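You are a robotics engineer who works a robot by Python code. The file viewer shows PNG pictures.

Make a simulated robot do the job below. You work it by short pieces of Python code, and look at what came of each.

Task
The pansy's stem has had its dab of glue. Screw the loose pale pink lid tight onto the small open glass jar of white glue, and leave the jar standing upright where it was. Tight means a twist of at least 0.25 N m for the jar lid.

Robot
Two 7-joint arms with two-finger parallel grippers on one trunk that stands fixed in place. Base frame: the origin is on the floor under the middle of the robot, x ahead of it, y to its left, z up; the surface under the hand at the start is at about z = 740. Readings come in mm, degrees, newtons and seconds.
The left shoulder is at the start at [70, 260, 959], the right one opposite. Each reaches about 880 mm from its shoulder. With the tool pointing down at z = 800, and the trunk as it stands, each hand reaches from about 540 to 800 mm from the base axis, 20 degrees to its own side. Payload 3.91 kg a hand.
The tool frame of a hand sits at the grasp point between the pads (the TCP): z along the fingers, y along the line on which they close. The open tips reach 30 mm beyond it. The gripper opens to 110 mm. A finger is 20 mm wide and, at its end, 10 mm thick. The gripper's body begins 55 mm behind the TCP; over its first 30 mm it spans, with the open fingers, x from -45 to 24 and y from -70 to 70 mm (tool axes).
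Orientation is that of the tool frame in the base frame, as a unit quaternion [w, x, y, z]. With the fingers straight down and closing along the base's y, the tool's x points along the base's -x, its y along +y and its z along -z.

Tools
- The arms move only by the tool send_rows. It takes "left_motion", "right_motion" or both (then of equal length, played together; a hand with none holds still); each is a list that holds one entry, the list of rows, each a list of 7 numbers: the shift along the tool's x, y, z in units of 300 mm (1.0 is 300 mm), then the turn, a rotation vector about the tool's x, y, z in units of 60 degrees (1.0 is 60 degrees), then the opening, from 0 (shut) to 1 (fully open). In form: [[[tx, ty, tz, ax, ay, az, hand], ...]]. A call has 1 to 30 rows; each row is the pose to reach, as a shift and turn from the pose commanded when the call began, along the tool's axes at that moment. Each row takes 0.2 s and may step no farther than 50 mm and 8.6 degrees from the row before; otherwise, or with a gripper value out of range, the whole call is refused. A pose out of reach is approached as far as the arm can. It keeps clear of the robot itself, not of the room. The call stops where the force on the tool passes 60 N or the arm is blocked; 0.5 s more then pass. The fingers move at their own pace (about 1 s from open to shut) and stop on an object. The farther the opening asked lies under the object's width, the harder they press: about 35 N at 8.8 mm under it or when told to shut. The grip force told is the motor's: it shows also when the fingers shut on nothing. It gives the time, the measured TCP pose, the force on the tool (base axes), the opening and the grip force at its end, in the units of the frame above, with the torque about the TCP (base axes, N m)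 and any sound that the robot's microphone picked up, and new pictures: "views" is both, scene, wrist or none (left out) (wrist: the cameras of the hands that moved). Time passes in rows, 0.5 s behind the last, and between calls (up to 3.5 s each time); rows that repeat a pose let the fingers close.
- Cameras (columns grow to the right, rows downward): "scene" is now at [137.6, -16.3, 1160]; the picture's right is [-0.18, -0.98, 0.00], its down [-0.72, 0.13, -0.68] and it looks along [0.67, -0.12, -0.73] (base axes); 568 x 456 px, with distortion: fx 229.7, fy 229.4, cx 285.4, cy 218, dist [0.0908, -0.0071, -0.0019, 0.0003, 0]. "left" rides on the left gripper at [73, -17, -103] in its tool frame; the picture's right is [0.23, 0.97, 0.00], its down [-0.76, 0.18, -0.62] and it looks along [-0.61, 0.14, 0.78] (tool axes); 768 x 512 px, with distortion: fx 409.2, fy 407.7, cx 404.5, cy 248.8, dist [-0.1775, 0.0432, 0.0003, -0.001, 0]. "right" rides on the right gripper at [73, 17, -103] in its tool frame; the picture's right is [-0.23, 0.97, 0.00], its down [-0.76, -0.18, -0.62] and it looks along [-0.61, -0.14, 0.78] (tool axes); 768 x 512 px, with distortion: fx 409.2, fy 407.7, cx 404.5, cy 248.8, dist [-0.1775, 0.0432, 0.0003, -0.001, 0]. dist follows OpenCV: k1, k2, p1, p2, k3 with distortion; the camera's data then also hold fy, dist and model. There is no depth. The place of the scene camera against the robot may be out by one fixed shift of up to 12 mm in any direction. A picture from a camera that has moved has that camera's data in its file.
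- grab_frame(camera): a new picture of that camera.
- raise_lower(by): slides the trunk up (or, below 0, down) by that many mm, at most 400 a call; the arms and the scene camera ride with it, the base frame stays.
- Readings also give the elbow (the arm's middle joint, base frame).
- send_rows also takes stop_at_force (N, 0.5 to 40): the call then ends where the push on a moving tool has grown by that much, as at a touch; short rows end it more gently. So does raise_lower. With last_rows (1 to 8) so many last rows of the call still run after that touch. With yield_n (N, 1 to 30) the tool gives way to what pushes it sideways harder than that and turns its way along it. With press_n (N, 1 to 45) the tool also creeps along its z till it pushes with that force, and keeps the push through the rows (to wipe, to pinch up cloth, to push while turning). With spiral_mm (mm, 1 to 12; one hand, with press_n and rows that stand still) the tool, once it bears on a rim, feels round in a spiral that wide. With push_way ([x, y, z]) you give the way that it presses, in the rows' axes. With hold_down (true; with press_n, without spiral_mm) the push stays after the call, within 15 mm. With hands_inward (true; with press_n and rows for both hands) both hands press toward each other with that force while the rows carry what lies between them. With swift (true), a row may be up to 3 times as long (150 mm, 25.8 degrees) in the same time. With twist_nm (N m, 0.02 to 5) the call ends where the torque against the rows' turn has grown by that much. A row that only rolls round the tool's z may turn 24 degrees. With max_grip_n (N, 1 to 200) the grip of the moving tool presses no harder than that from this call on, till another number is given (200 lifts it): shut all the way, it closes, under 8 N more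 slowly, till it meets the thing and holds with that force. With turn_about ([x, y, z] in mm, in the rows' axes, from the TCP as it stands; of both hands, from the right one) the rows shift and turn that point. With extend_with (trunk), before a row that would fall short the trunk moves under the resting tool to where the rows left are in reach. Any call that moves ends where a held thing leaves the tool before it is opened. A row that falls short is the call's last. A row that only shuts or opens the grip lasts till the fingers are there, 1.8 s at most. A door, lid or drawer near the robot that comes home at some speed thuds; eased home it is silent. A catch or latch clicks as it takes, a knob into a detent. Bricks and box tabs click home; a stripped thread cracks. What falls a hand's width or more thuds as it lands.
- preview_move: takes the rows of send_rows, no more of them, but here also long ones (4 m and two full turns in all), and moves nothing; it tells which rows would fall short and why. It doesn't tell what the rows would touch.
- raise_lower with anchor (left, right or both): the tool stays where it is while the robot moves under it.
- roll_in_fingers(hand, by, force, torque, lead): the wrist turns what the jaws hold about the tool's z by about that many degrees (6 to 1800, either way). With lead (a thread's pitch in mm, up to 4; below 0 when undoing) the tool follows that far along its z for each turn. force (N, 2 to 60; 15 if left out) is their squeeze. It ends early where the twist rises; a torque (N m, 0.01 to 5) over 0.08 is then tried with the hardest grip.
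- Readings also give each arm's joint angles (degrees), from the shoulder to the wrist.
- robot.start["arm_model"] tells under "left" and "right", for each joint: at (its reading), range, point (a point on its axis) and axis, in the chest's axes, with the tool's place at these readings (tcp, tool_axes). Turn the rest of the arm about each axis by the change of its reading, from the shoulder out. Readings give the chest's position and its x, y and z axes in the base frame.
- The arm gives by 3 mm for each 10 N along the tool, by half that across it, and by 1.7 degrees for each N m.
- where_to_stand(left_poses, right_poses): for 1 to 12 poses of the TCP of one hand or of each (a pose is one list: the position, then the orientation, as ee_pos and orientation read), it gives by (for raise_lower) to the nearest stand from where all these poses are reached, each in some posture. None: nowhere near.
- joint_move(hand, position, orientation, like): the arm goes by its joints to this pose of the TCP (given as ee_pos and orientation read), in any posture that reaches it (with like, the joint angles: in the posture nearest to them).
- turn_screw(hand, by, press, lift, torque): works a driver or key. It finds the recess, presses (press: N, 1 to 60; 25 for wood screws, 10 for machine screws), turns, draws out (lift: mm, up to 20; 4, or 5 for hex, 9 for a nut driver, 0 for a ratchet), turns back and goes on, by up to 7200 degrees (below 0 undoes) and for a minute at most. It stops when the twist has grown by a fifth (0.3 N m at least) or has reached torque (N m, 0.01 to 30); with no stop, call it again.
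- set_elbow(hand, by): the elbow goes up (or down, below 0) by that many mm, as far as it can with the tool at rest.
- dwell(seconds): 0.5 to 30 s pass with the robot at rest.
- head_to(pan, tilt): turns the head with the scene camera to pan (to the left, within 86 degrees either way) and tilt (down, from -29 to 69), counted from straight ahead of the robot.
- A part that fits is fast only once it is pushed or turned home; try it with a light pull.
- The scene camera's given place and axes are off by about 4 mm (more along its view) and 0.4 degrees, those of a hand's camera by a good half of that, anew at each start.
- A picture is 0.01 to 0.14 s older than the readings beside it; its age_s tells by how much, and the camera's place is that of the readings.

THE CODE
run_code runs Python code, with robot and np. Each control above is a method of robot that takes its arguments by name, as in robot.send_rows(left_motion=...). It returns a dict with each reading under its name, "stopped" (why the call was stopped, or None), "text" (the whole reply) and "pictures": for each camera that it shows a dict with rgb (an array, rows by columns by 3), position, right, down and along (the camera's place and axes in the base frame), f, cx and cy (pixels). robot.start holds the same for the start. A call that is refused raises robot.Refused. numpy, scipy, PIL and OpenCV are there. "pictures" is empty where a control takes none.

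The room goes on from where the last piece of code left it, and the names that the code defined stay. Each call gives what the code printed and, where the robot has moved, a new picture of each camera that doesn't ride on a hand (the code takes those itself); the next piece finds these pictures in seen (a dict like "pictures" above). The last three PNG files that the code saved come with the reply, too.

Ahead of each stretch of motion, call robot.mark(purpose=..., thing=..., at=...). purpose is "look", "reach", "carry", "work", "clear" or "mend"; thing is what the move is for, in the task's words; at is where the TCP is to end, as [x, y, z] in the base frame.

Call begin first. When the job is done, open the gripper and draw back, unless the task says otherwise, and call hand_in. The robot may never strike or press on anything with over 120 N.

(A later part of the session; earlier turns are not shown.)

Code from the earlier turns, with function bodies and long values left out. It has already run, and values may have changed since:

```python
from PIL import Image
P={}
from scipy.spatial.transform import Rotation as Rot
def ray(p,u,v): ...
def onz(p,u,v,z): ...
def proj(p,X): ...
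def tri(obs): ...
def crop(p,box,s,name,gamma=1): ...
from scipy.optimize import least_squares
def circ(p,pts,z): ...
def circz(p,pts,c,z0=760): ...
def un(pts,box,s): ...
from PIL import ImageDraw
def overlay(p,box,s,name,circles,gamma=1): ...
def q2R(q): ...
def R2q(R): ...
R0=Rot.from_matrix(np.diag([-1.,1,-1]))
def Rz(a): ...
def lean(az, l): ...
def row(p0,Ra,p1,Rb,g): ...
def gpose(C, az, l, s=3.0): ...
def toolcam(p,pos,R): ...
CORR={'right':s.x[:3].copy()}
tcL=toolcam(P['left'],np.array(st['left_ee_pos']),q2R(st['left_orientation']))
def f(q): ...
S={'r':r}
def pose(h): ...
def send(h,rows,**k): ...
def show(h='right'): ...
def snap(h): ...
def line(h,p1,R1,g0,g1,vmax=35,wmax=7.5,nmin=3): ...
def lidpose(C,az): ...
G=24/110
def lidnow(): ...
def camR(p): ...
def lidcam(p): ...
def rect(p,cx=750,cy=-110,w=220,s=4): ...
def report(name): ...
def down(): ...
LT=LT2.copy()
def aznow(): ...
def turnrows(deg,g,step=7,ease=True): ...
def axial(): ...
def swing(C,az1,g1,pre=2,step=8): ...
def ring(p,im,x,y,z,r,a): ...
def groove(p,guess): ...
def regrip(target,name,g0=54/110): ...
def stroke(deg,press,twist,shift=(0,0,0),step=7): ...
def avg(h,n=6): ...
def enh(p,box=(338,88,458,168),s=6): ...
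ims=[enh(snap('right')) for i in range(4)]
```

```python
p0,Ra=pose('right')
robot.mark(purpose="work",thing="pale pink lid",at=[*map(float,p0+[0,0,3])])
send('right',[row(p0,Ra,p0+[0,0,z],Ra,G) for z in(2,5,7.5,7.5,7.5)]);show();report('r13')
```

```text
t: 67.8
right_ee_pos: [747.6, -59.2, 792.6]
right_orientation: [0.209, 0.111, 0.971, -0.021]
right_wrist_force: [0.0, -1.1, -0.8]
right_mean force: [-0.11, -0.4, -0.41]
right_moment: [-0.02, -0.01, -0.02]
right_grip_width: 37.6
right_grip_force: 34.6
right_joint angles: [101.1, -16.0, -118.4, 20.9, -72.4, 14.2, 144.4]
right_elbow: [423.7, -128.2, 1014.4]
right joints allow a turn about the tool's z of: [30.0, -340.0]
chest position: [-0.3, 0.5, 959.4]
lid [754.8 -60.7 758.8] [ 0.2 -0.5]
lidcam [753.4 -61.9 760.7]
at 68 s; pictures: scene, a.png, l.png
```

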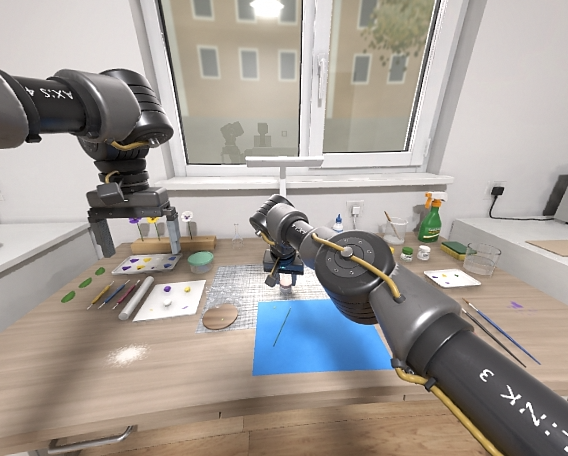

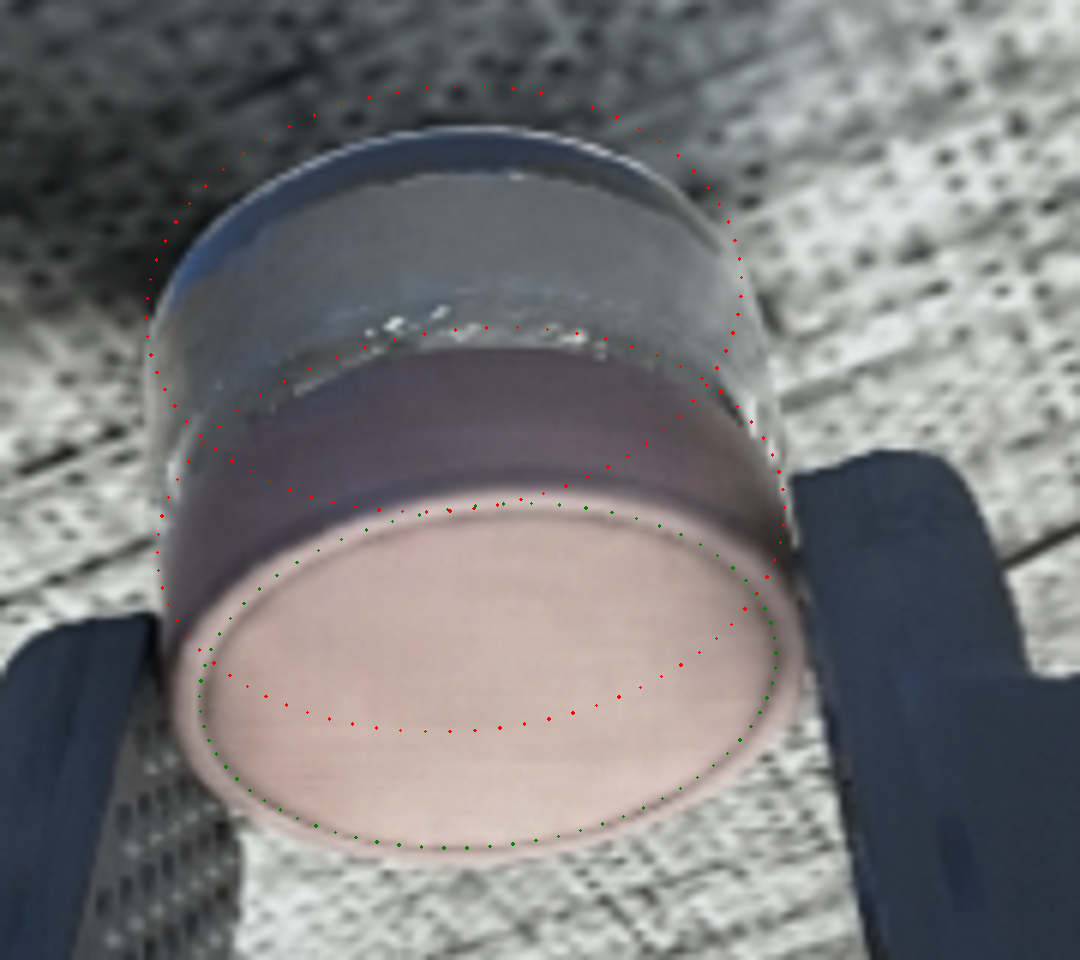

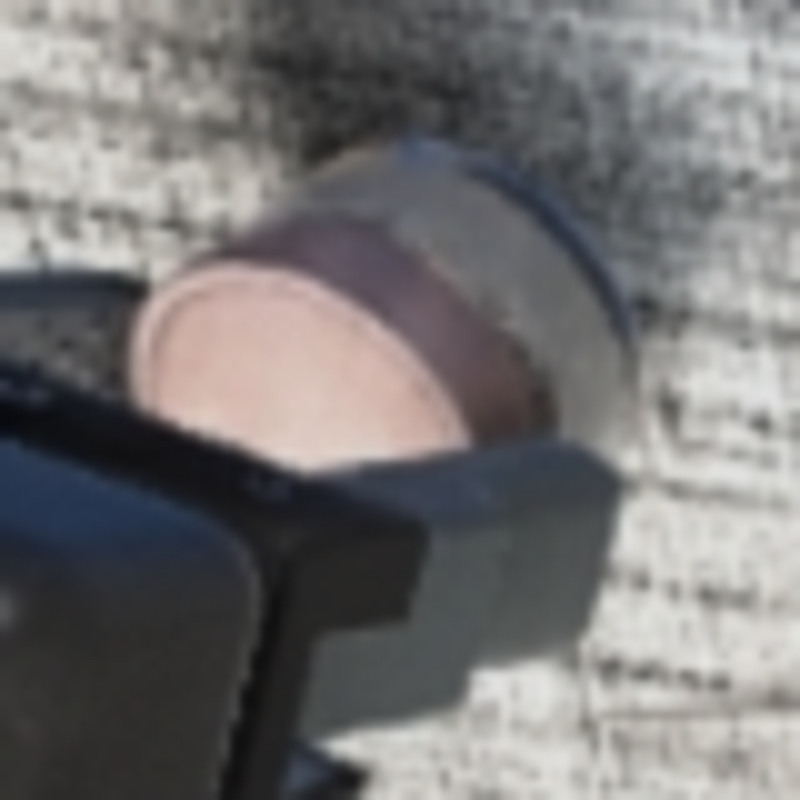

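```python
AM=robot.start['arm_model']
def fk(h,q):
    m=AM[h];R=Rot.identity();t=np.array([1.8,0.1,958.3]);pts=[];axs=[]
    for i in range(7):
        p=np.array(m['point'][i]);a=np.array(m['axis'][i]);a=a/np.linalg.norm(a)
        pts.append(R.apply(p)+t);axs.append(R.apply(a))
        Ri=Rot.from_rotvec(a*np.radians(q[i]-m['at'][i]));t=t+R.apply(p-Ri.apply(p));R=R*Ri
    return R.apply(m['tcp'])+t,R*Rot.from_matrix(np.array(m['tool_axes']).T),np.array(pts),np.array(axs)
def ik(h,q,p1,R1,n=40):
    q=np.array(q,float);lo,hi=np.array(AM[h]['range']).T;p0,Ra,_,_=fk(h,q);rv=(R1*Ra.inv()).as_rotvec()
    for e in list(np.linspace(0,1,n))+[1]*8:
        pt=p0+e*(p1-p0);Rt=Rot.from_rotvec(e*rv)*Ra
        for it in range(2):
            p,R,pts,axs=fk(h,q);J=np.vstack([np.cross(axs,p-pts).T/300,axs.T]);err=np.r_[(pt-p)/300,(Rt*R.inv()).as_rotvec()]
            for k in range(2):
                dq=np.degrees(J.T@np.linalg.solve(J@J.T+1e-4*np.eye(6),err));J[:,(q+dq<lo)|(q+dq>hi)]=0
            q=np.clip(q+dq,lo,hi)
    p,R,pts,axs=fk(h,q);return q,np.linalg.norm(p-p1),pts,axs
def lpose(B,az,th,h=10.5,s=5):
    # B: jar's bottom centre; the finger's top edge crosses the jar's axis h above it, s short of the tip
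    R=Rz(az)*Rot.from_euler('y',th,degrees=True)*Rot.from_matrix(np.array([[0,0,1.],[0,-1,0],[1,0,0]]).T)
    return np.array(B)+[0,0,h]-R.apply([10,0,30-s]),R
pl,Rl=pose('left');p0,Ra=pose('right')
for x in (700,680,660,640,620):
    B=np.array([x,-90,795.]);seq=[lidpose(B+[0,0,17],30),(B+[0,0,50],Rz(30)*R0)]
    print(x,robot.preview_move(right_motion=[[row(p0,Ra,*q,G) for q in seq]])['text'][:150])
B=np.array([660,-90,795.])
for az in(-30,-45,-60,-75,-90):
    p1,R1=lpose(B,az,10);q,e,pts,axs=ik('left',S['r']['left_joint angles'],p1,R1)
    print(az,np.degrees((R1*Rl.inv()).magnitude()).round(),q.round(),round(e,1),pts[3:6].round().tolist())
    print('   ',robot.preview_move(left_motion=[[row(pl,Rl,p1+[0,170,0],R1,.6)]])['text'][:250])
```

```text
700 right hand would fall short: row 2 (row 2: joint 3 at its end (1 is at the shoulder); short by 3.0 mm and 5.0 degrees; another posture of the arm reac
680 every row is in reach
660 every row is in reach
640 every row is in reach
620 every row is in reach
-30 157.0 [ 170.  147. -147.  128.   79. -115.  -68.] 787.1 [[44.0, 481.0, 650.0], [239.0, 509.0, 777.0], [216.0, 563.0, 828.0]]
    left hand would fall short: row 1 (row 1: joint 5, 7 at its end (1 is at the shoulder); short by 175.0 mm and 110.0 degrees; another posture of the arm reaches the last pose; with extend_with the robot looks for a place from which the rows are in rea
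-45 146.0 [ 93.   9. -16.   2. -84. -24. 172.] 246.0 [[445.0, 313.0, 1005.0], [675.0, 357.0, 993.0], [695.0, 285.0, 973.0]]
    left hand would fall short: row 1 (row 1: joint 5, 7 at its end (1 is at the shoulder); short by 160.0 mm and 95.0 degrees; another posture of the arm reaches the last pose; with extend_with the robot looks for a place from which the rows are in reac
-60 135.0 [ 84.   2. -41.  13. -84.  18. 172.] 97.9 [[451.0, 255.0, 945.0], [685.0, 250.0, 938.0], [690.0, 192.0, 888.0]]
    left hand would fall short: row 1 (row 1: joint 5, 7 at its end (1 is at the shoulder); short by 141.0 mm and 78.0 degrees; another posture of the arm reaches the last pose; with extend_with the robot looks for a place from which the rows are in reac
-75 124.0 [  75.  -23.  111.   34.  -84. -115.  149.] 56.7 [[416.0, 139.0, 855.0], [630.0, 148.0, 760.0], [666.0, 174.0, 823.0]]
    left hand would fall short: row 1 (row 1: joint 5, 7 at its end (1 is at the shoulder); short by 113.0 mm and 57.0 degrees; another posture of the arm reaches the last pose; with extend_with the robot looks for a place from which the rows are in reac
-90 114.0 [ 70. -23.  88.  27. -84. -98. 155.] 3.6 [[411.0, 141.0, 838.0], [632.0, 125.0, 762.0], [665.0, 123.0, 832.0]]
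    left hand would fall short: row 1 (row 1: joint 3, 5 at its end (1 is at the shoulder); short by 228.0 mm and 107.0 degrees; another posture of the arm reaches the last pose; with extend_with the robot looks for a place from which the rows are in rea
at 68 s; pictures: scene
```

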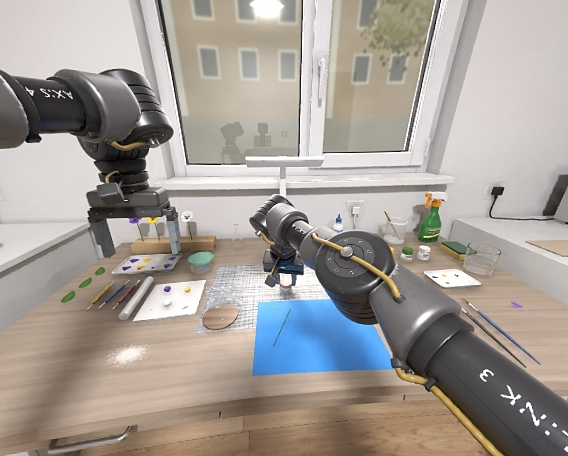

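```python
ql=np.array(S['r']['left_joint angles']);lo,hi=np.array(AM['left']['range']).T
def ikq(h,q0,p1,R1,fix=None):
    def f(q):
        p,R,_,_=fk(h,q);e=np.r_[p-p1,300*(R*R1.inv()).as_rotvec(),0.01*(q-q0)[:6]]
        return e if fix is None else np.r_[e,q[fix[0]]-fix[1]]
    s=least_squares(f,np.clip(q0,lo+1,hi-1),bounds=(lo,hi),max_nfev=40);p,R,pts,axs=fk(h,s.x);return s.x,np.linalg.norm(s.fun[:6]),pts,axs
for az in(-45,-70):
    p1,R1=lpose(B,az,10)
    q=np.array([100,20,-100,70,-60,-30,-20.])
    for q5 in(-80,-50,-20,10,40,70):
        q,e,pts,axs=ikq('left',q,p1,R1,(4,q5));print(az,q.round(),round(e,1),pts[3:6].round().tolist(),axs[4].round(2))
# preview: roll the other way on the way down
for az in(-30,-45,-60,-75):
    p1,R1=lpose(B,az,10);p1=p1-R1.apply([0,0,70])
    seq=[]
    for e in np.linspace(0,1,13)[1:]:
        R=Rz(az*e)*Rot.from_euler('y',-80*e,degrees=True)*R0*Rz(180*e);seq.append((pl+e*(p1-pl),R))
    print(az,np.degrees((R*R1.inv()).magnitude()).round(1),robot.preview_move(left_motion=[[row(pl,Rl,*s_,.6) for s_ in seq]])['text'][:250])
```

```text
-45 [  31.  -23.    4.   96.  -55.  -52. -164.] 15.1 [[280.0, 114.0, 676.0], [485.0, 127.0, 788.0], [512.0, 74.0, 838.0]] [-0.57  0.38  0.73]
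-45 [  30.  -23.    0.   96.  -47.  -51. -169.] 1.9 [[271.0, 113.0, 671.0], [477.0, 112.0, 783.0], [510.0, 63.0, 834.0]] [-0.55  0.39  0.74]
-45 [  48.   11.  -49.   98.  -20.  -38. -129.] 0.0 [[363.0, 307.0, 720.0], [489.0, 133.0, 814.0], [509.0, 61.0, 833.0]] [-0.8  -0.07  0.6 ]
-45 [  84.   19. -105.   99.   10.  -36.  -93.] 0.0 [[437.0, 353.0, 910.0], [497.0, 137.0, 841.0], [509.0, 61.0, 833.0]] [-0.97 -0.17  0.15]
-45 [ 107.    3. -147.   98.   33.  -42.  -66.] 2.6 [[441.0, 261.0, 1047.0], [505.0, 133.0, 862.0], [509.0, 62.0, 831.0]] [-0.98  0.03 -0.19]
-45 [ 106.    4. -147.   98.   38.  -42.  -70.] 12.9 [[443.0, 267.0, 1036.0], [503.0, 139.0, 848.0], [506.0, 66.0, 823.0]] [-0.99  0.01 -0.16]
-70 [  46.  -14.   10.   72.  -80.  -34. -157.] 0.0 [[359.0, 172.0, 727.0], [579.0, 182.0, 805.0], [587.0, 111.0, 833.0]] [-0.45  0.29  0.84]
-70 [  52.    9.  -35.   80.  -50.   -7. -134.] 0.0 [[385.0, 300.0, 748.0], [567.0, 185.0, 840.0], [587.0, 111.0, 833.0]] [-0.68 -0.24  0.7 ]
-70 [  68.   20.  -72.   84.  -20.    4. -113.] 0.0 [[414.0, 365.0, 830.0], [557.0, 180.0, 848.0], [587.0, 111.0, 833.0]] [-0.82 -0.44  0.37]
-70 [  87.   20. -109.   85.   10.    5.  -92.] 0.0 [[435.0, 364.0, 927.0], [555.0, 180.0, 847.0], [587.0, 111.0, 833.0]] [-0.9  -0.43  0.02]
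-70 [ 102.    9. -144.   82.   40.   -2.  -71.] 0.0 [[445.0, 303.0, 1010.0], [564.0, 183.0, 847.0], [587.0, 111.0, 833.0]] [-0.92 -0.24 -0.31]
-70 [ 102.    8. -147.   81.   43.   -3.  -70.] 6.0 [[446.0, 297.0, 1009.0], [566.0, 185.0, 842.0], [588.0, 112.0, 829.0]] [-0.92 -0.22 -0.32]
-30 0.0 left hand would fall short: row 11 (row 11: the arm would meet the other arm; short by 25.0 mm and 301.0 degrees; another posture of the arm reaches the last pose; with extend_with the robot looks for a place from which the rows are in reach)
-45 0.0 left hand would fall short: row 10 (row 10: the arm would meet the other arm; short by 18.0 mm and 233.0 degrees; another posture of the arm reaches the last pose; with extend_with the robot looks for a place from which the rows are in reach)
-60 0.0 left hand would fall short: row 9 (row 9: the arm would meet the other arm; short by 16.0 mm and 214.0 degrees; another posture of the arm reaches the last pose; with extend_with the robot looks for a place from which the rows are in reach)
-75 0.0 left hand would fall short: row 9 (row 9: the arm would meet the other arm; short by 16.0 mm and 206.0 degrees; another posture of the arm reaches the last pose; with extend_with the robot looks for a place from which the rows are in reach)
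at 68 s; pictures: scene
```

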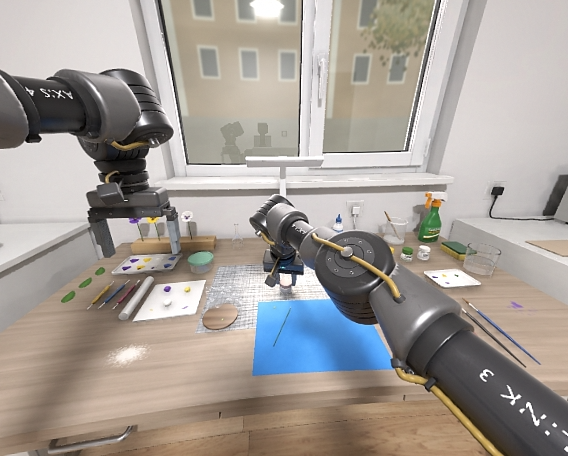

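```python
B=np.array([668,-85,790.])
p0,Ra=pose('right');C0=lidnow()[0];az0=aznow();C3=B+[0,0,17];C1=C0+[0,0,25];C2=C3+[35,8,0]
rows=[];n=14
for i in range(1,n+1):
    t=i/n;e=t*t*(3-2*t)
    C=(1-e)**3*C0+3*(1-e)**2*e*C1+3*(1-e)*e*e*C2+e**3*C3
    rows.append(row(p0,Ra,*lidpose(C,az0+(35-az0)*e),G))
print(robot.preview_move(right_motion=[rows])['text'])
robot.mark(purpose="carry",thing="glue jar, to the holding hand",at=[*map(float,lidpose(C3,35)[0])])
send('right',rows);show();report('r14')
p1,R1=lpose(B,-60,10);pp=p1-R1.apply([0,0,60])+[0,0,8]
qg,e,pts,axs=ikq('left',np.array([92,15,-122,90,15,-12,-84.]),pp,R1,(2,-122));print(qg.round(),e,pts.round(),pp)
HP=np.array([[x,y,30] for x in(-10,10) for y in(-65,65)]+[[x,y,z] for x in(-45,24) for y in(-70,70) for z in(-55,-110)]+[[100,-17,-95]])
for e in np.linspace(0,1,11):
    p,R,pts,axs=fk('left',ql+e*(qg-ql));W=p+R.apply(HP);print(p.round(),W[:,2].min().round(),W[:,1].min().round(),np.linalg.norm(W[:,:2]-B[:2],axis=1).min().round(),pts[3:6,2].round())
```

```text
every row is in reach
t: 71.3
right_ee_pos: [663.3, -88.8, 841.0]
right_orientation: [0.203, -0.296, 0.931, 0.061]
right_wrist_force: [-0.5, -0.4, -1.1]
right_moment: [-0.01, 0.03, 0.0]
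right_grip_width: 37.6
right_grip_force: 35.3
right_joint angles: [109.7, 15.9, -101.5, 79.0, -66.2, 7.3, 121.3]
right_elbow: [422.9, -333.8, 1079.4]
right joints allow a turn about the tool's z of: [60.0, -310.0]
chest position: [-0.3, 0.3, 959.4]
lid [669.6 -84.6 807.3] [-0.1  0.2]
lidcam [669.4 -86.  809. ]
[  96.   27. -122.  101.   20.  -13.  -88.] 0.000438547391261173 [[ 72. 188. 958.]
 [ 72. 260. 958.]
 [172. 311. 968.]
 [421. 407. 976.]
 [509. 224. 860.]
 [532. 151. 846.]
 [559. 104. 837.]] [625.27742961 -11.00233745 813.41201757]
[607. 242. 997.] 967.0 172.0 257.0 [1209. 1224. 1187.]
[633. 240. 946.] 914.0 154.0 242.0 [1189. 1179. 1136.]
[655. 225. 896.] 861.0 154.0 246.0 [1167. 1135. 1085.]
[671. 200. 850.] 810.0 156.0 249.0 [1145. 1092. 1037.]
[679. 165. 810.] 763.0 103.0 191.0 [1122. 1051.  992.]
[679. 124. 781.] 726.0 58.0 149.0 [1098. 1012.  953.]
[672.  82. 764.] 703.0 11.0 96.0 [1073.  976.  919.]
[661.  44. 761.] 700.0 -26.0 60.0 [1049.  942.  892.]
[648.  13. 770.] 718.0 -52.0 56.0 [1024.  912.  871.]
[635.  -6. 789.] 751.0 -67.0 72.0 [1000.  884.  856.]
[625. -11. 813.] 779.0 -71.0 85.0 [976. 860. 846.]
at 72 s; pictures: scene, a.png, l.png
```

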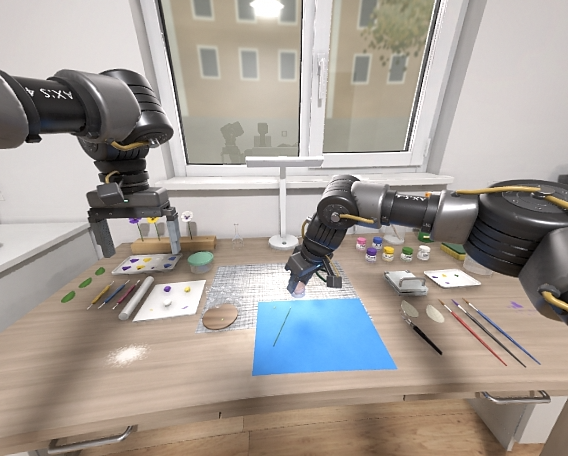

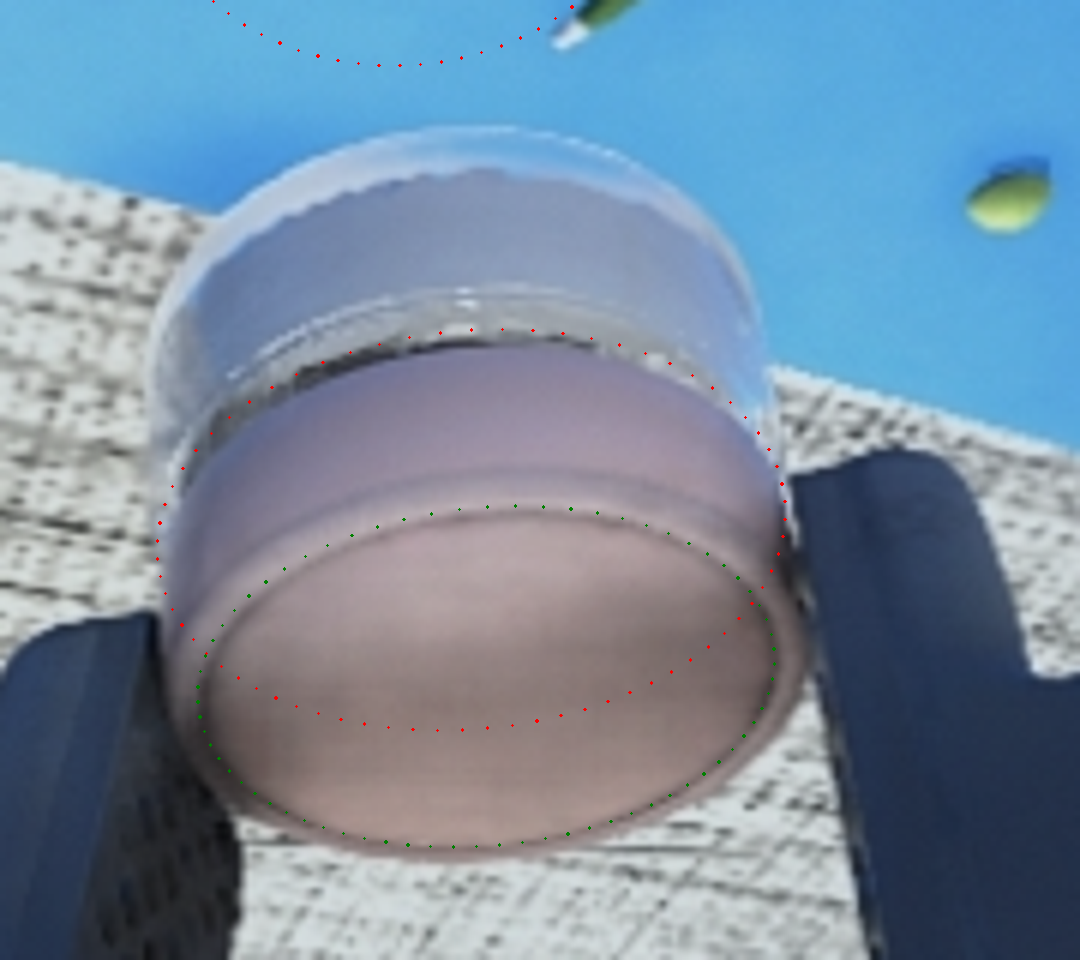

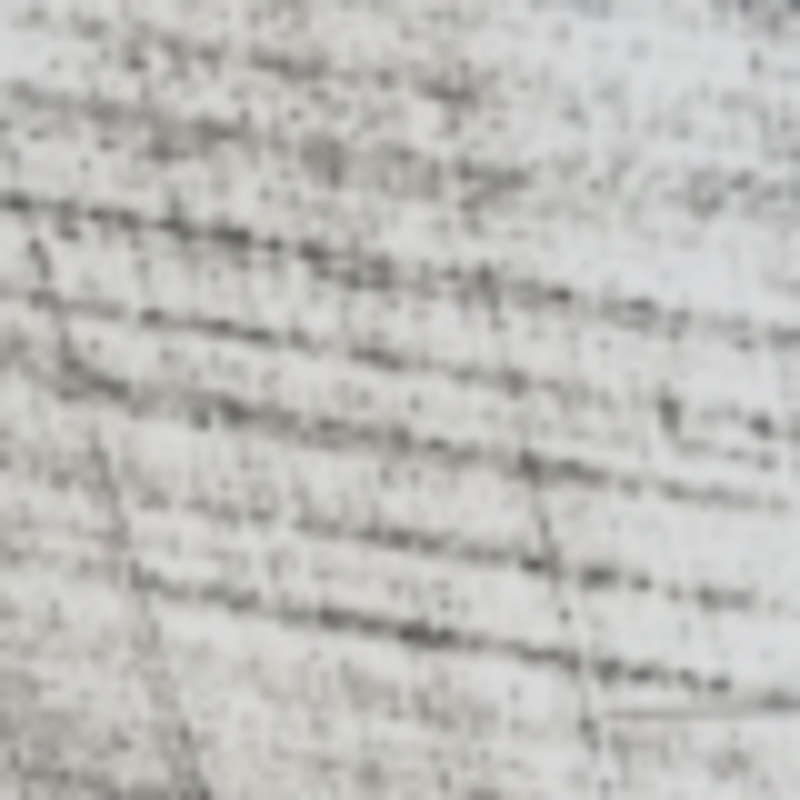

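```python
B=np.array([669.5,-85.3,791.3]);pl,Rl=pose('left')
p1,R1=lpose(B,-60,10);pp=p1-R1.apply([0,0,75])+[0,0,25]
rv=(Rl.inv()*R1).as_rotvec();ang=np.linalg.norm(rv);rvl=rv/ang*(ang-2*np.pi)
w=np.ones(30);w[[0,-1]]=.3;w[[1,-2]]=.7;es=np.cumsum(w)/w.sum();print(np.degrees(2*np.pi-ang)/w.sum())
c1=pl+[0,-50,-10];c2=pp-R1.apply([0,0,70])+[0,0,50]
rowsL=[];q=ql.copy()
for i,e in enumerate(es):
    R=Rl*Rot.from_rotvec(e*rvl);p=(1-e)**3*pl+3*(1-e)**2*e*c1+3*(1-e)*e*e*c2+e**3*pp
    rw=row(pl,Rl,p,R,1-e*(1-64/110));rw[3:6]=[*map(float,np.degrees(e*rvl)/60)];rowsL.append(rw)
    if i%3==2:
        q,er,pts,_=ikq('left',q,p,R);W=p+R.apply(HP);print(p.round(),R.apply([0,0,1]).round(2),W[:,2].min().round(),np.linalg.norm(W[:,:2]-B[:2],axis=1).min().round(),q.round(),round(er,1),pts[3:6,2].round())
print(robot.preview_move(left_motion=[rowsL])['text'])
print(robot.preview_move(left_motion=[rowsL[1::2]+[row(pl,Rl,p1,R1,.55)]])['text'])
```

```text
8.038638315451724
[605. 229. 994.] [ 0.11  0.16 -0.98] 953.0 225.0 [ 139.    6. -138.   69.  -78.   48.  125.] 0.0 [1227. 1221. 1181.]
[604. 208. 985.] [ 0.32  0.33 -0.89] 928.0 200.0 [ 142.    4. -135.   85.  -72.   30.  125.] 0.0 [1244. 1196. 1154.]
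[602. 182. 972.] [ 0.56  0.4  -0.73] 905.0 205.0 [ 144.    1. -134.   99.  -69.   12.  124.] 0.0 [1253. 1155. 1110.]
[601. 154. 955.] [ 0.77  0.36 -0.53] 883.0 196.0 [ 144.   -4. -135.  111.  -68.   -8.  122.] 0.0 [1250. 1104. 1056.]
[600. 125. 936.] [ 0.92  0.21 -0.33] 864.0 166.0 [ 142.  -10. -138.  119.  -69.  -29.  120.] 0.0 [1233. 1045.  998.]
[600.  95. 914.] [ 0.99 -0.02 -0.16] 841.0 142.0 [ 136.  -16. -145.  124.  -72.  -51.  117.] 0.0 [1200.  985.  946.]
[602.  66. 892.] [ 0.96 -0.29 -0.06] 815.0 105.0 [ 129.  -13. -147.  123.  -69.  -74.   94.] 0.0 [1167.  951.  903.]
[606.  39. 870.] [ 0.83 -0.55 -0.03] 800.0 91.0 [ 119.  -12. -147.  122.  -84.  -94.   87.] 32.2 [1113.  899.  861.]
[613.  15. 848.] [ 0.64 -0.76 -0.09] 797.0 91.0 [ 115.  -13. -147.  123.  -84. -104.   69.] 88.1 [1090.  877.  838.]
[619.   1. 834.] [ 0.49 -0.85 -0.17] 800.0 95.0 [ 115.  -15. -147.  125.  -84. -106.   58.] 132.7 [1085.  871.  833.]
every row is in reach
left hand would fall short: row 11, 16 (row 11: joint 3 at its end (1 is at the shoulder); short by 10.0 mm and 6.0 degrees; another posture of the arm reaches the last pose; with extend_with the robot looks for a place from which the rows are in reach)
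at 72 s; pictures: scene
```

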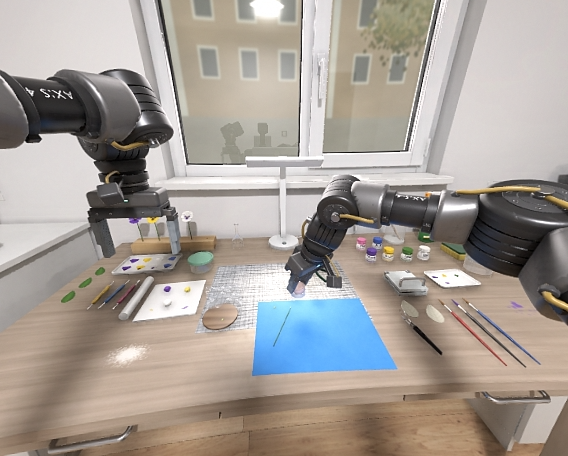

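```python
qg,e,pts,axs=ikq('left',qg,pp,R1,(2,-122))
E=np.linspace(0,1,201);RR=[fk('left',ql+e*(qg-ql))[1] for e in E]
cum=np.r_[0,np.cumsum([np.degrees((a.inv()*b).magnitude()) for a,b in zip(RR,RR[1:])])];print(cum[-1])
N=26;w=np.ones(N);w[[0,-1]]=.2;w[[1,-2]]=.5;w[[2,-3]]=.8;es=np.cumsum(w)/w.sum()
c1=pl+[0,-70,-10];c2=pp-R1.apply([0,0,60])+[0,0,60]
def mk(Rf):
    out=[];q=ql.copy();prev=np.zeros(3)
    for i,e in enumerate(es):
        R=Rf(e);p=(1-e)**3*pl+3*(1-e)**2*e*c1+3*(1-e)*e*e*c2+e**3*pp
        rw=row(pl,Rl,p,R,1-e*(1-64/110));v=np.array(rw[3:6]);n=np.linalg.norm(v)
        if n>1e-6 and np.linalg.norm(v/n*(n-6)-prev)<np.linalg.norm(v-prev): v=v/n*(n-6)
        prev=v;rw[3:6]=[*map(float,v)];out.append(rw)
        q,er,pts,_=ikq('left',q,p,R);W=p+R.apply(HP)
        if i%3==2 or i==len(es)-1: print(p.round(),R.apply([0,0,1]).round(2),W[:,2].min().round(),np.linalg.norm(W[:,:2]-B[:2],axis=1).min().round(),q.round(),round(er,1),pts[3:6,2].round())
    return out
RfJ=lambda e: fk('left',ql+np.interp(e*cum[-1],cum,E)*(qg-ql))[1]
# straight swing of the finger axis plus an even roll
z0=Rl.apply([0,0,1]);z1=R1.apply([0,0,1]);ax=np.cross(z0,z1);sw=ax/np.linalg.norm(ax)*np.arccos(z0@z1)
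tw=np.degrees(((Rot.from_rotvec(sw)*Rl).inv()*R1).as_rotvec()[2])%360;print(tw,np.hypot(tw,80))
RfS=lambda e: Rot.from_rotvec(e*sw)*Rl*Rz(tw*e)
for Rf in(RfJ,RfS):
    rowsL=mk(Rf);print(robot.preview_move(left_motion=[rowsL+[row(pl,Rl,p1,R1,.55)]])['text'])
```

```text
258.96154471234155
240.08330651366754 253.06124568281024
[605. 227. 995.] [ 0.01  0.02 -1.  ] 964.0 234.0 [ 136.    5. -140.   59.  -83.   59.  110.] 0.0 [1212. 1224. 1185.]
[604. 195. 984.] [ 0.06  0.01 -1.  ] 951.0 222.0 [ 136.    7. -133.   66.  -77.   52.   88.] 0.0 [1215. 1218. 1174.]
[603. 161. 968.] [ 0.12 -0.06 -0.99] 930.0 213.0 [ 135.   11. -126.   75.  -70.   44.   68.] 0.0 [1211. 1207. 1156.]
[602. 126. 947.] [ 0.19 -0.18 -0.96] 900.0 156.0 [ 132.   16. -119.   84.  -61.   35.   46.] 0.0 [1197. 1185. 1130.]
[602.  91. 922.] [ 0.25 -0.36 -0.9 ] 866.0 117.0 [ 127.   21. -114.   92.  -51.   25.   22.] 0.0 [1168. 1149. 1093.]
[604.  58. 895.] [ 0.31 -0.56 -0.77] 833.0 92.0 [ 119.   27. -110.   99.  -39.   13.   -7.] 0.0 [1120. 1094. 1041.]
[609.  29. 867.] [ 0.37 -0.75 -0.54] 814.0 96.0 [ 107.   32. -106.  104.  -23.    1.  -43.] 0.0 [1048. 1012.  970.]
[617.   6. 841.] [ 0.46 -0.85 -0.25] 804.0 98.0 [  91.   34. -102.  105.   -3.  -10.  -84.] 0.0 [956. 908. 889.]
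[619.   1. 834.] [ 0.49 -0.85 -0.17] 800.0 95.0 [  86.   33. -101.  105.    3.  -12.  -95.] 0.0 [929. 879. 867.]
left hand would fall short: row 27 (row 27: the arm would meet the robot's body; short by 58.0 mm and 253.0 degrees; another posture of the arm reaches the last pose; with extend_with the robot looks for a place from which the rows are in reach)
[605. 227. 995.] [ 0.04 -0.08 -1.  ] 960.0 241.0 [ 136.   11. -134.   64.  -78.   55.  117.] 0.0 [1214. 1230. 1184.]
[604. 195. 984.] [ 0.13 -0.23 -0.96] 949.0 235.0 [ 135.   21. -122.   77.  -67.   45.  103.] 0.0 [1203. 1220. 1167.]
[603. 161. 968.] [ 0.22 -0.38 -0.9 ] 928.0 241.0 [ 131.   28. -115.   88.  -56.   35.   83.] 0.0 [1178. 1192. 1138.]
[602. 126. 947.] [ 0.3  -0.52 -0.8 ] 889.0 174.0 [ 126.   32. -111.   97.  -46.   24.   59.] 0.0 [1147. 1151. 1099.]
[602.  91. 922.] [ 0.36 -0.63 -0.68] 853.0 124.0 [ 119.   35. -108.  103.  -36.   11.   30.] 0.0 [1110. 1100. 1052.]
[604.  58. 895.] [ 0.42 -0.73 -0.54] 825.0 98.0 [ 111.   36. -106.  107.  -26.   -0.   -4.] 0.0 [1065. 1040.  997.]
[609.  29. 867.] [ 0.46 -0.8  -0.38] 812.0 94.0 [ 100.   35. -104.  108.  -13.   -9.  -44.] 0.0 [1008.  970.  939.]
[617.   6. 841.] [ 0.49 -0.85 -0.22] 800.0 96.0 [  89.   34. -101.  106.   -0.  -12.  -84.] 0.0 [946. 898. 882.]
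[619.   1. 834.] [ 0.49 -0.85 -0.17] 800.0 95.0 [  86.   33. -101.  105.    3.  -12.  -95.] 0.0 [930. 879. 867.]
left hand would fall short: row 27 (row 27: the arm would meet the robot's body; short by 58.0 mm and 253.0 degrees; another posture of the arm reaches the last pose; with extend_with the robot looks for a place from which the rows are in reach)
at 72 s; pictures: scene
```

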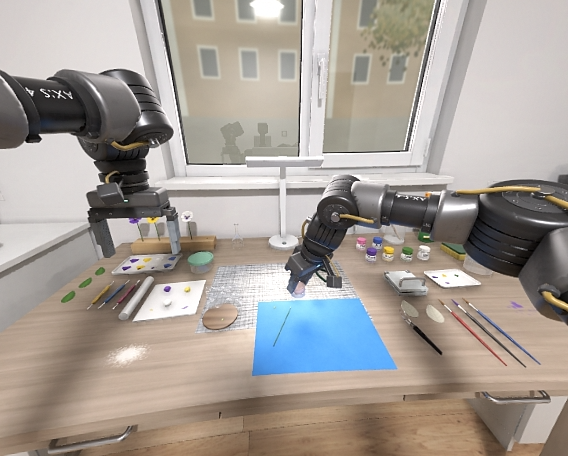

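```python
c2=pp-R1.apply([0,0,85])+[0,0,50]
posL=lambda e:(1-e)**3*pl+3*(1-e)**2*e*c1+3*(1-e)*e*e*c2+e**3*pp
def seg(e0,e1,w):
    w=np.array(w,float);return [row(posL(e0),RfS(e0),posL(e),RfS(e),1-e*(1-64/110)) for e in e0+(e1-e0)*np.cumsum(w)/w.sum()]
ra=seg(0,.5,[.3,.7]+[1]*14+[.6]);rb=seg(.5,1,[.6]+[1]*14+[.7,.4,.15])
full=[]
for e in np.linspace(0,1,26)[1:]:
    rw=row(pl,Rl,posL(e),RfS(e),1-e*(1-64/110));v=np.array(rw[3:6]);n=np.linalg.norm(v)
    if full and np.linalg.norm(v/n*(n-6)-full[-1][3:6])<np.linalg.norm(v-full[-1][3:6]): rw[3:6]=[*map(float,v/n*(n-6))]
    full.append(rw)
last=row(pl,Rl,p1,R1,.55);last[3:6]=full[-1][3:6]
t=robot.preview_move(left_motion=[full+[last]])['text'];print(t)
if t.startswith('every'):
    robot.mark(purpose="reach",thing="glue jar",at=[*map(float,p1)])
    send('left',ra);show('left')
    if S['r']['stopped'] is None and S['r']['left_elbow'][2]>950 and np.linalg.norm(pose('left')[0]-posL(.5))<6:
        send('left',rb);show('left');print(pp,R2q(R1))
    P['l15']=snap('left');P['r15']=snap('right');crop(P['l15'],(0,0,768,512),2,'l.png');crop(P['r15'],(0,0,768,512),1,'r.png')
```

```text
every row is in reach
t: 75.7
left_ee_pos: [597.3, 123.2, 936.1]
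left_orientation: [0.342, 0.812, 0.472, -0.001]
left_wrist_force: [0.3, 0.9, 0.3]
left_moment: [0.02, 0.01, 0.0]
left_grip_width: 88.0
left_grip_force: 0.1
left_joint angles: [132.0, 31.4, -125.1, 101.4, -28.9, 21.7, 54.9]
left_elbow: [331.7, 436.9, 1169.6]
left joints allow a turn about the tool's z of: [230.0, -130.0]
chest position: [-0.4, 0.3, 959.3]
t: 79.8
left_ee_pos: [619.2, 2.2, 835.6]
left_orientation: [0.323, 0.664, -0.384, 0.554]
left_wrist_force: [-0.2, 0.5, 0.3]
left_moment: [-0.02, 0.0, 0.0]
left_grip_width: 64.2
left_grip_force: 0.0
left_joint angles: [100.3, 28.1, -125.2, 103.6, 20.5, -12.5, -85.5]
left_elbow: [415.2, 414.9, 1004.7]
left joints allow a turn about the tool's z of: [90.0, -280.0]
chest position: [-0.2, 0.4, 958.9]
[619.39137146   1.49069053 834.31674024] [0.3213938048432696, 0.6634139481689384, -0.38302222155948895, 0.5566703992264194]
at 80 s; pictures: scene, l.png, r.png
```

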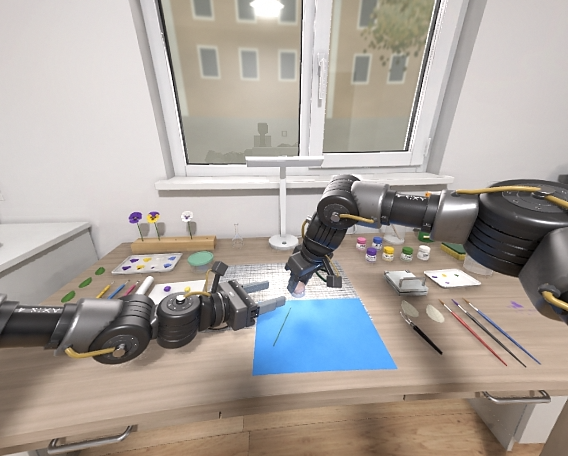

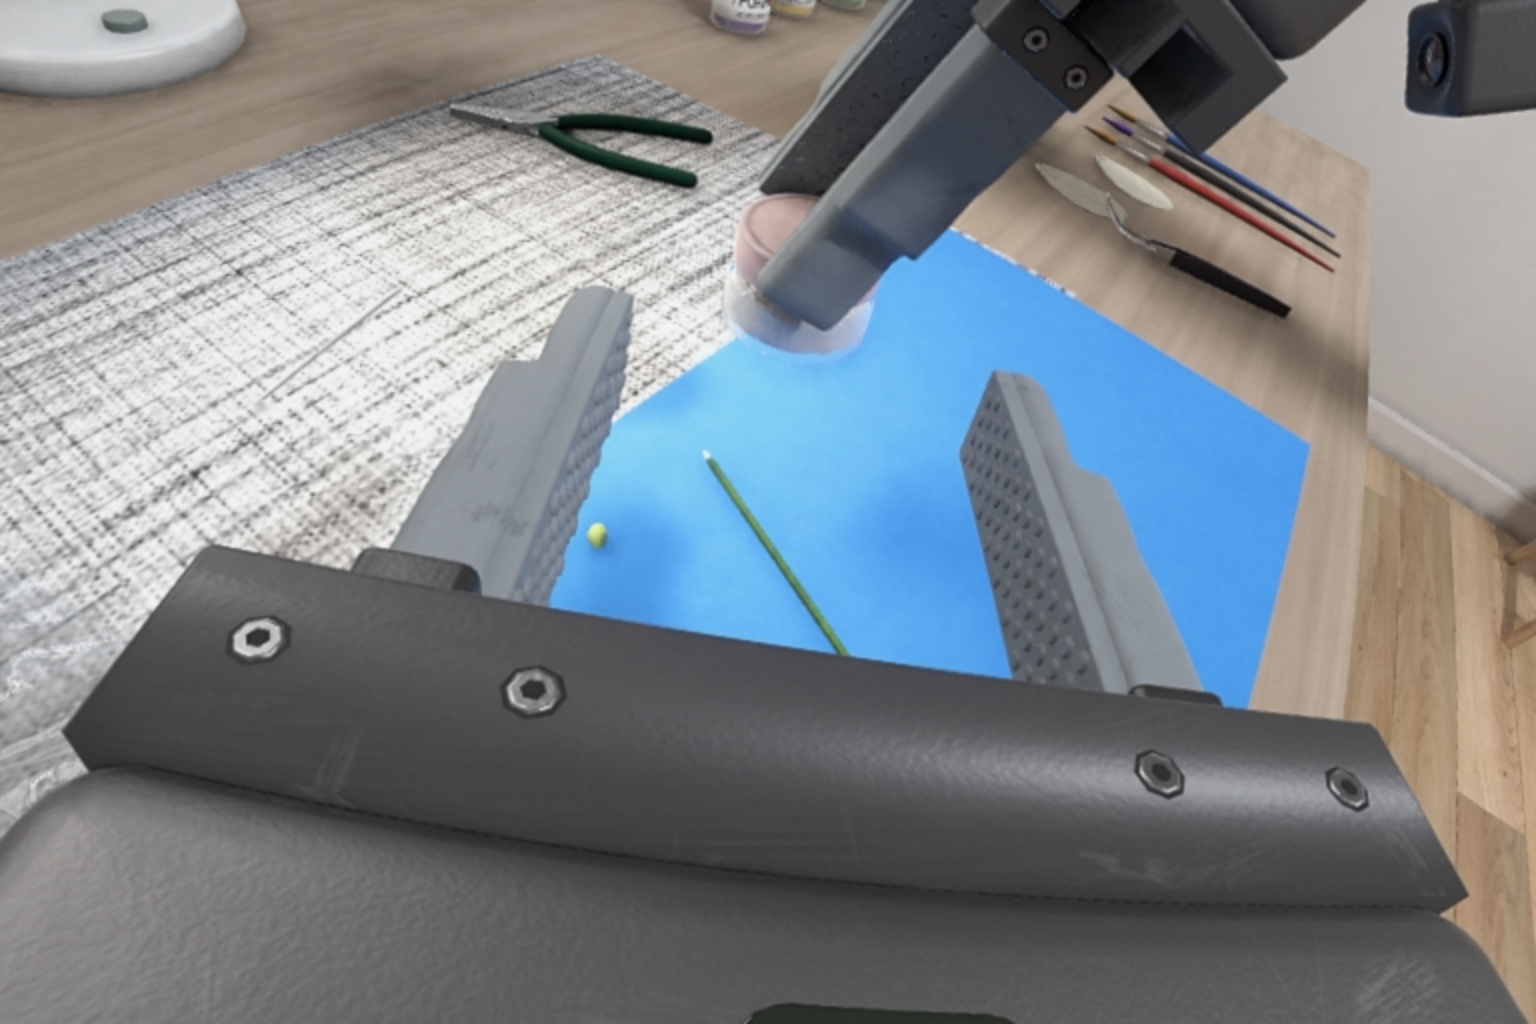

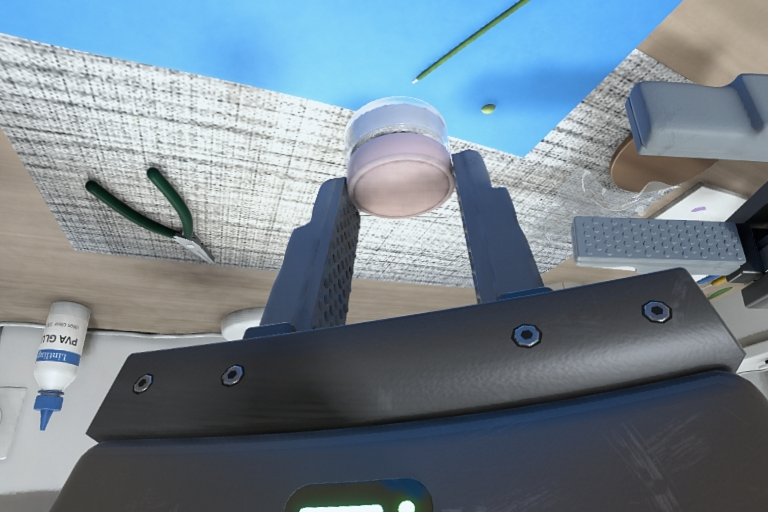

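```python
def fingerpts(h):
    p,R=pose(h);g=S['r'][h+'_grip_width']/2;pts=[]
    for sy in(-1,1):
        pts+=[[x,sy*g,z] for x in(-9.6,9.6) for z in np.arange(-10,30.1,2)]+[[x,sy*g,30] for x in np.arange(-8,8.1,2)]
    return p+R.apply(pts)
def ov2(p,box,s,name,circles,pts):
    overlay(p,box,s,name,circles);im=Image.open(name).convert('RGB');d=ImageDraw.Draw(im)
    for u,v in proj(p,pts):
        X=(u+.5-box[0])*s;Y=(v+.5-box[1])*s;d.ellipse((X-1.5,Y-1.5,X+1.5,Y+1.5),fill='yellow')
    im.save(name)
def jarc(B): return [(*B[:2],B[2]+1,19.5,'red'),(*B[:2],B[2]+28.3,17,'green')]
ov2(P['l15'],(290,70,530,240),5,'l.png',jarc(B),np.vstack([fingerpts('left'),fingerpts('right')]))
ov2(P['r15'],(320,60,720,290),3,'r.png',jarc(B),np.vstack([fingerpts('left'),fingerpts('right')]))
print(lidnow(),lidcam(P['r15']))
```

```text
(array([668.27237266, -84.44894451, 806.65971819]), array([-0.0013528 ,  0.00362842,  0.9999925 ])) [669.3896095  -86.03020232 808.74751924]
at 80 s; pictures: l.png, r.png
```

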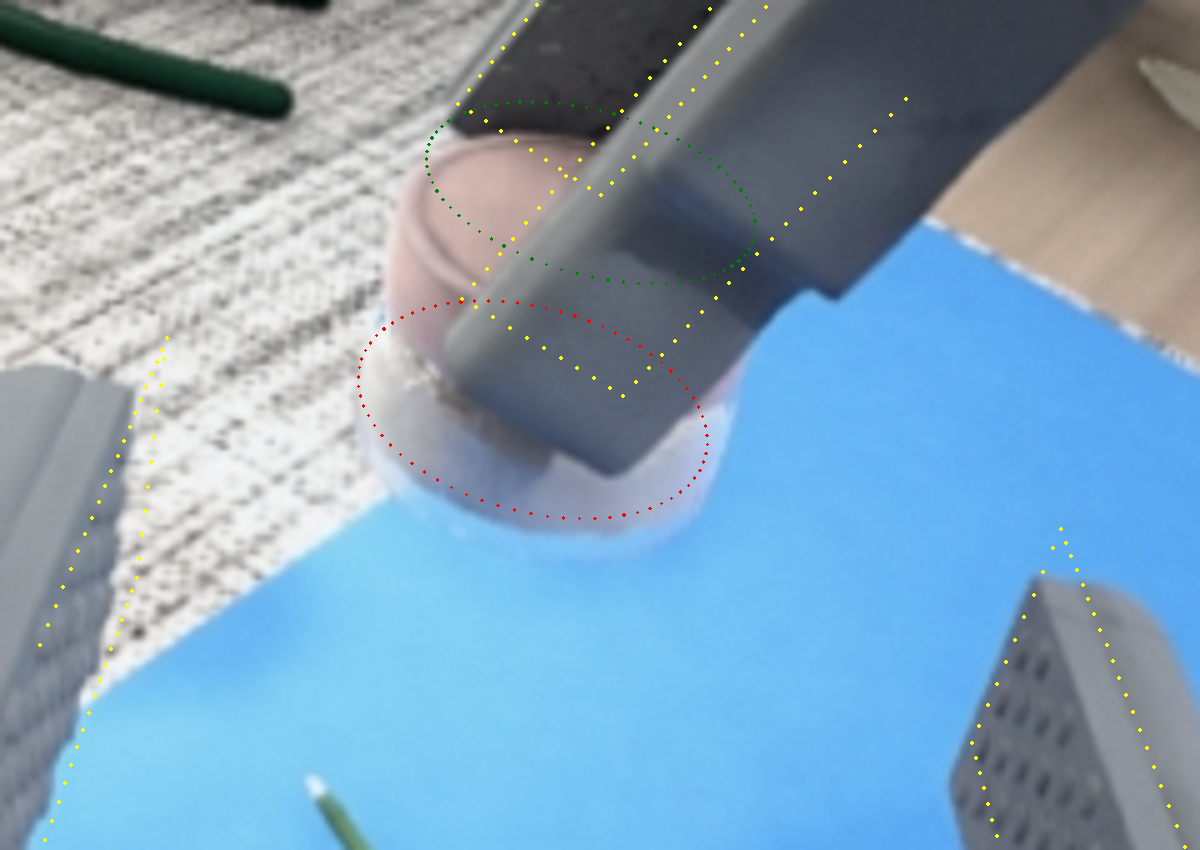

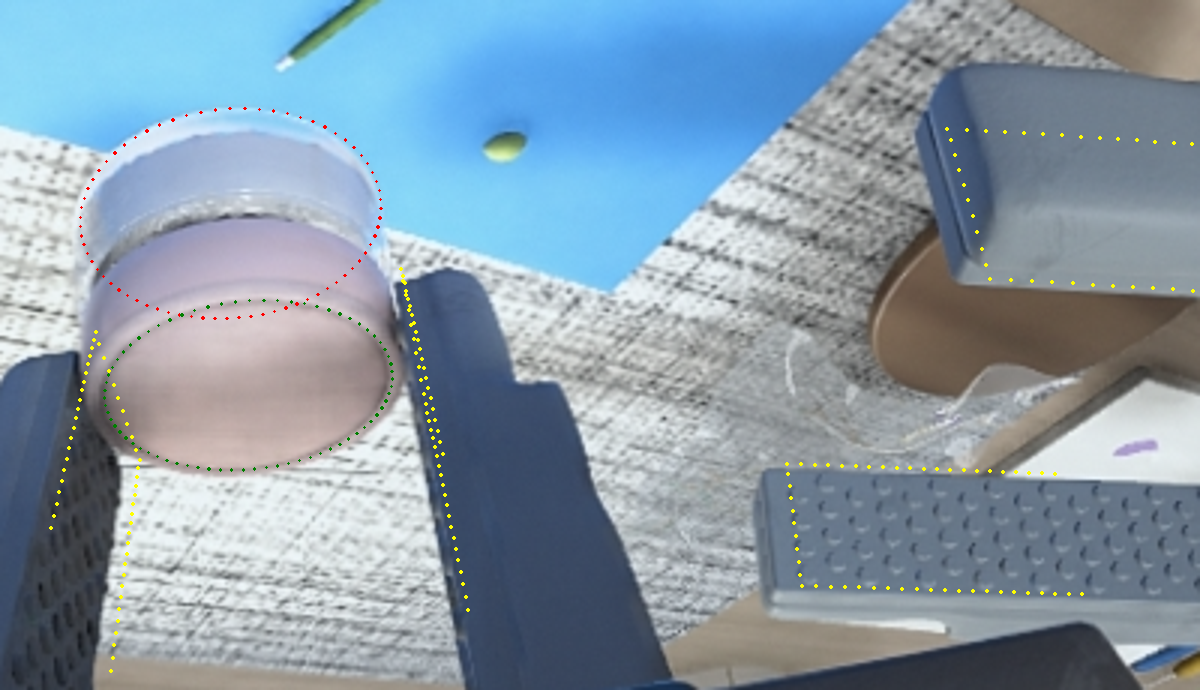

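```python
pL,RL=pose('left');g=S['r']['left_grip_width']/2
cs=np.array([[-9.8,-g,30],[9.8,-g,30],[-9.8,g,30],[9.8,g,30]]);print((proj(P['r15'],pL+RL.apply(cs))+.5-[320,60])*3)
obs=np.array(un([(765,468),(775,592),(917,135),(958,283)],(320,60),3))
s=least_squares(lambda d:(proj(P['r15'],pL+d+RL.apply(cs))-obs).ravel(),[0,0,0]);print('left offset seen from right',s.x.round(1),s.fun.round(1))
dR=s.x
def leftcam(p,pL,RL):
    q=dict(p);q['position']=pL+RL.apply(tcL['position']+CORR['left'])
    for k in('right','down','along'):q[k]=RL.apply(tcL[k])
    return q
q=leftcam(P['l15'],pL+dR,RL)
ov2(q,(290,70,530,240),5,'l.png',jarc(B),fingerpts('left')+dR)
print(np.degrees(Rot.from_matrix(camR(q)@camR(P['l15']).T).as_rotvec()))
```

```text
[[786.76753043 462.70179851]
 [801.85782279 586.9448521 ]
 [946.86480779 127.13430132]
 [990.4549202  280.68161654]]
left offset seen from right [ 1.8 -2.9  0.2] [-0.2 -0.3  1.1 -0.1 -0.3 -1.  -0.3  1.2]
[ 0.06423065  0.14837255 -0.09530567]
at 80 s; pictures: l.png
```

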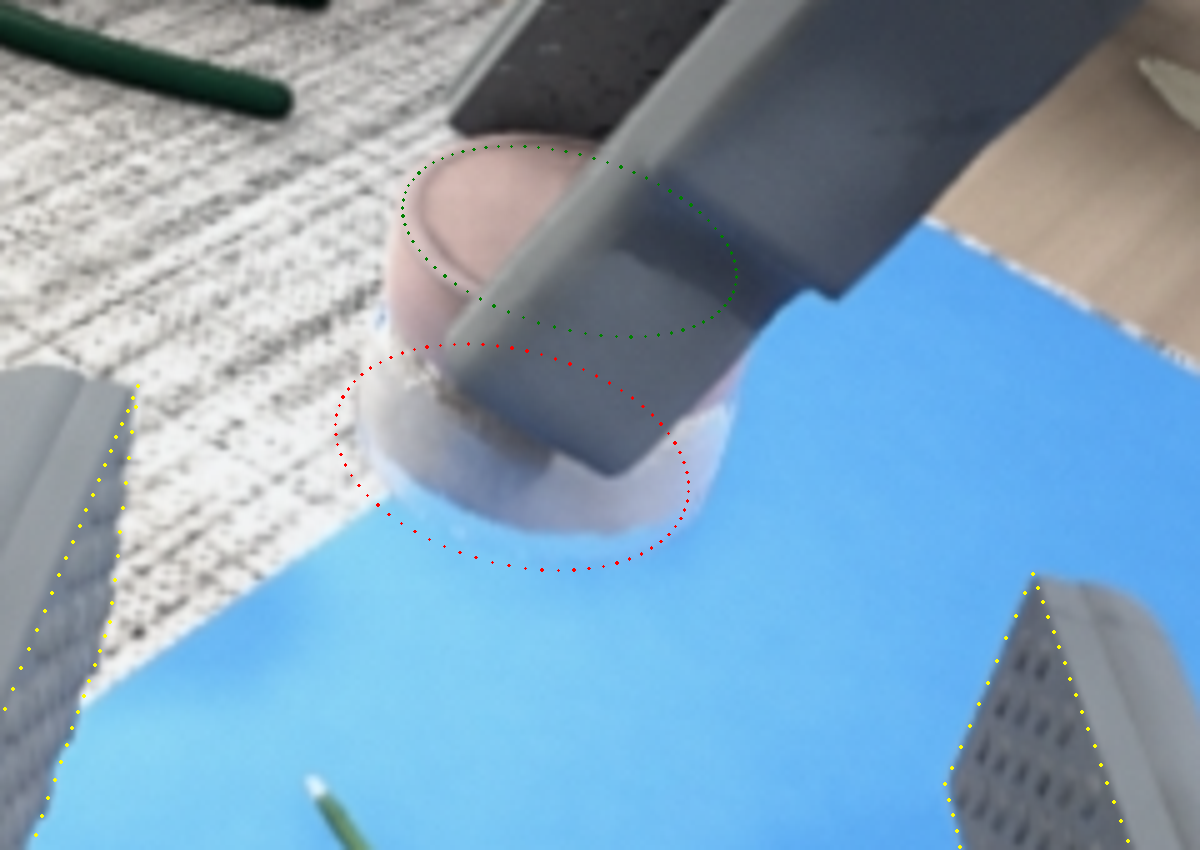

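```python
p1,R1=lpose(B,-60,10);p1=p1-dR+R1.apply([0,1.5,0])
rows=[];n=9;cm=p1-R1.apply([0,0,45])
for i in range(1,n+1):
    t=i/n;e=t*t*(3-2*t);p=(1-e)**2*pL+2*e*(1-e)*cm+e*e*p1
    rows.append(row(pL,RL,p,RL*Rot.from_rotvec(e*(RL.inv()*R1).as_rotvec()),(64-8*e)/110))
print(robot.preview_move(left_motion=[rows])['text'])
robot.mark(purpose="reach",thing="glue jar",at=[*map(float,p1)])
send('left',rows);show('left');print(p1)
P['l16']=snap('left');P['r16']=snap('right');pL,RL=pose('left')
ov2(leftcam(P['l16'],pL+dR,RL),(290,60,530,240),5,'l.png',jarc(B),fingerpts('left')+dR)
ov2(P['r16'],(320,40,560,240),5,'r.png',jarc(B),fingerpts('left')+dR)
```

```text
every row is in reach
t: 81.9
left_ee_pos: [653.8, -60.5, 792.3]
left_orientation: [0.318, 0.664, -0.382, 0.559]
left_wrist_force: [0.0, 0.4, -0.3]
left_moment: [0.02, 0.0, 0.01]
left_grip_width: 57.8
left_grip_force: 0.0
left_joint angles: [92.9, 17.7, -122.3, 89.8, 20.7, -11.8, -85.2]
left_elbow: [437.8, 348.0, 960.3]
left joints allow a turn about the tool's z of: [100.0, -330.0]
chest position: [-0.2, 0.3, 958.9]
[653.2364993  -60.36640644 796.11287176]
at 82 s; pictures: scene, l.png, r.png
```

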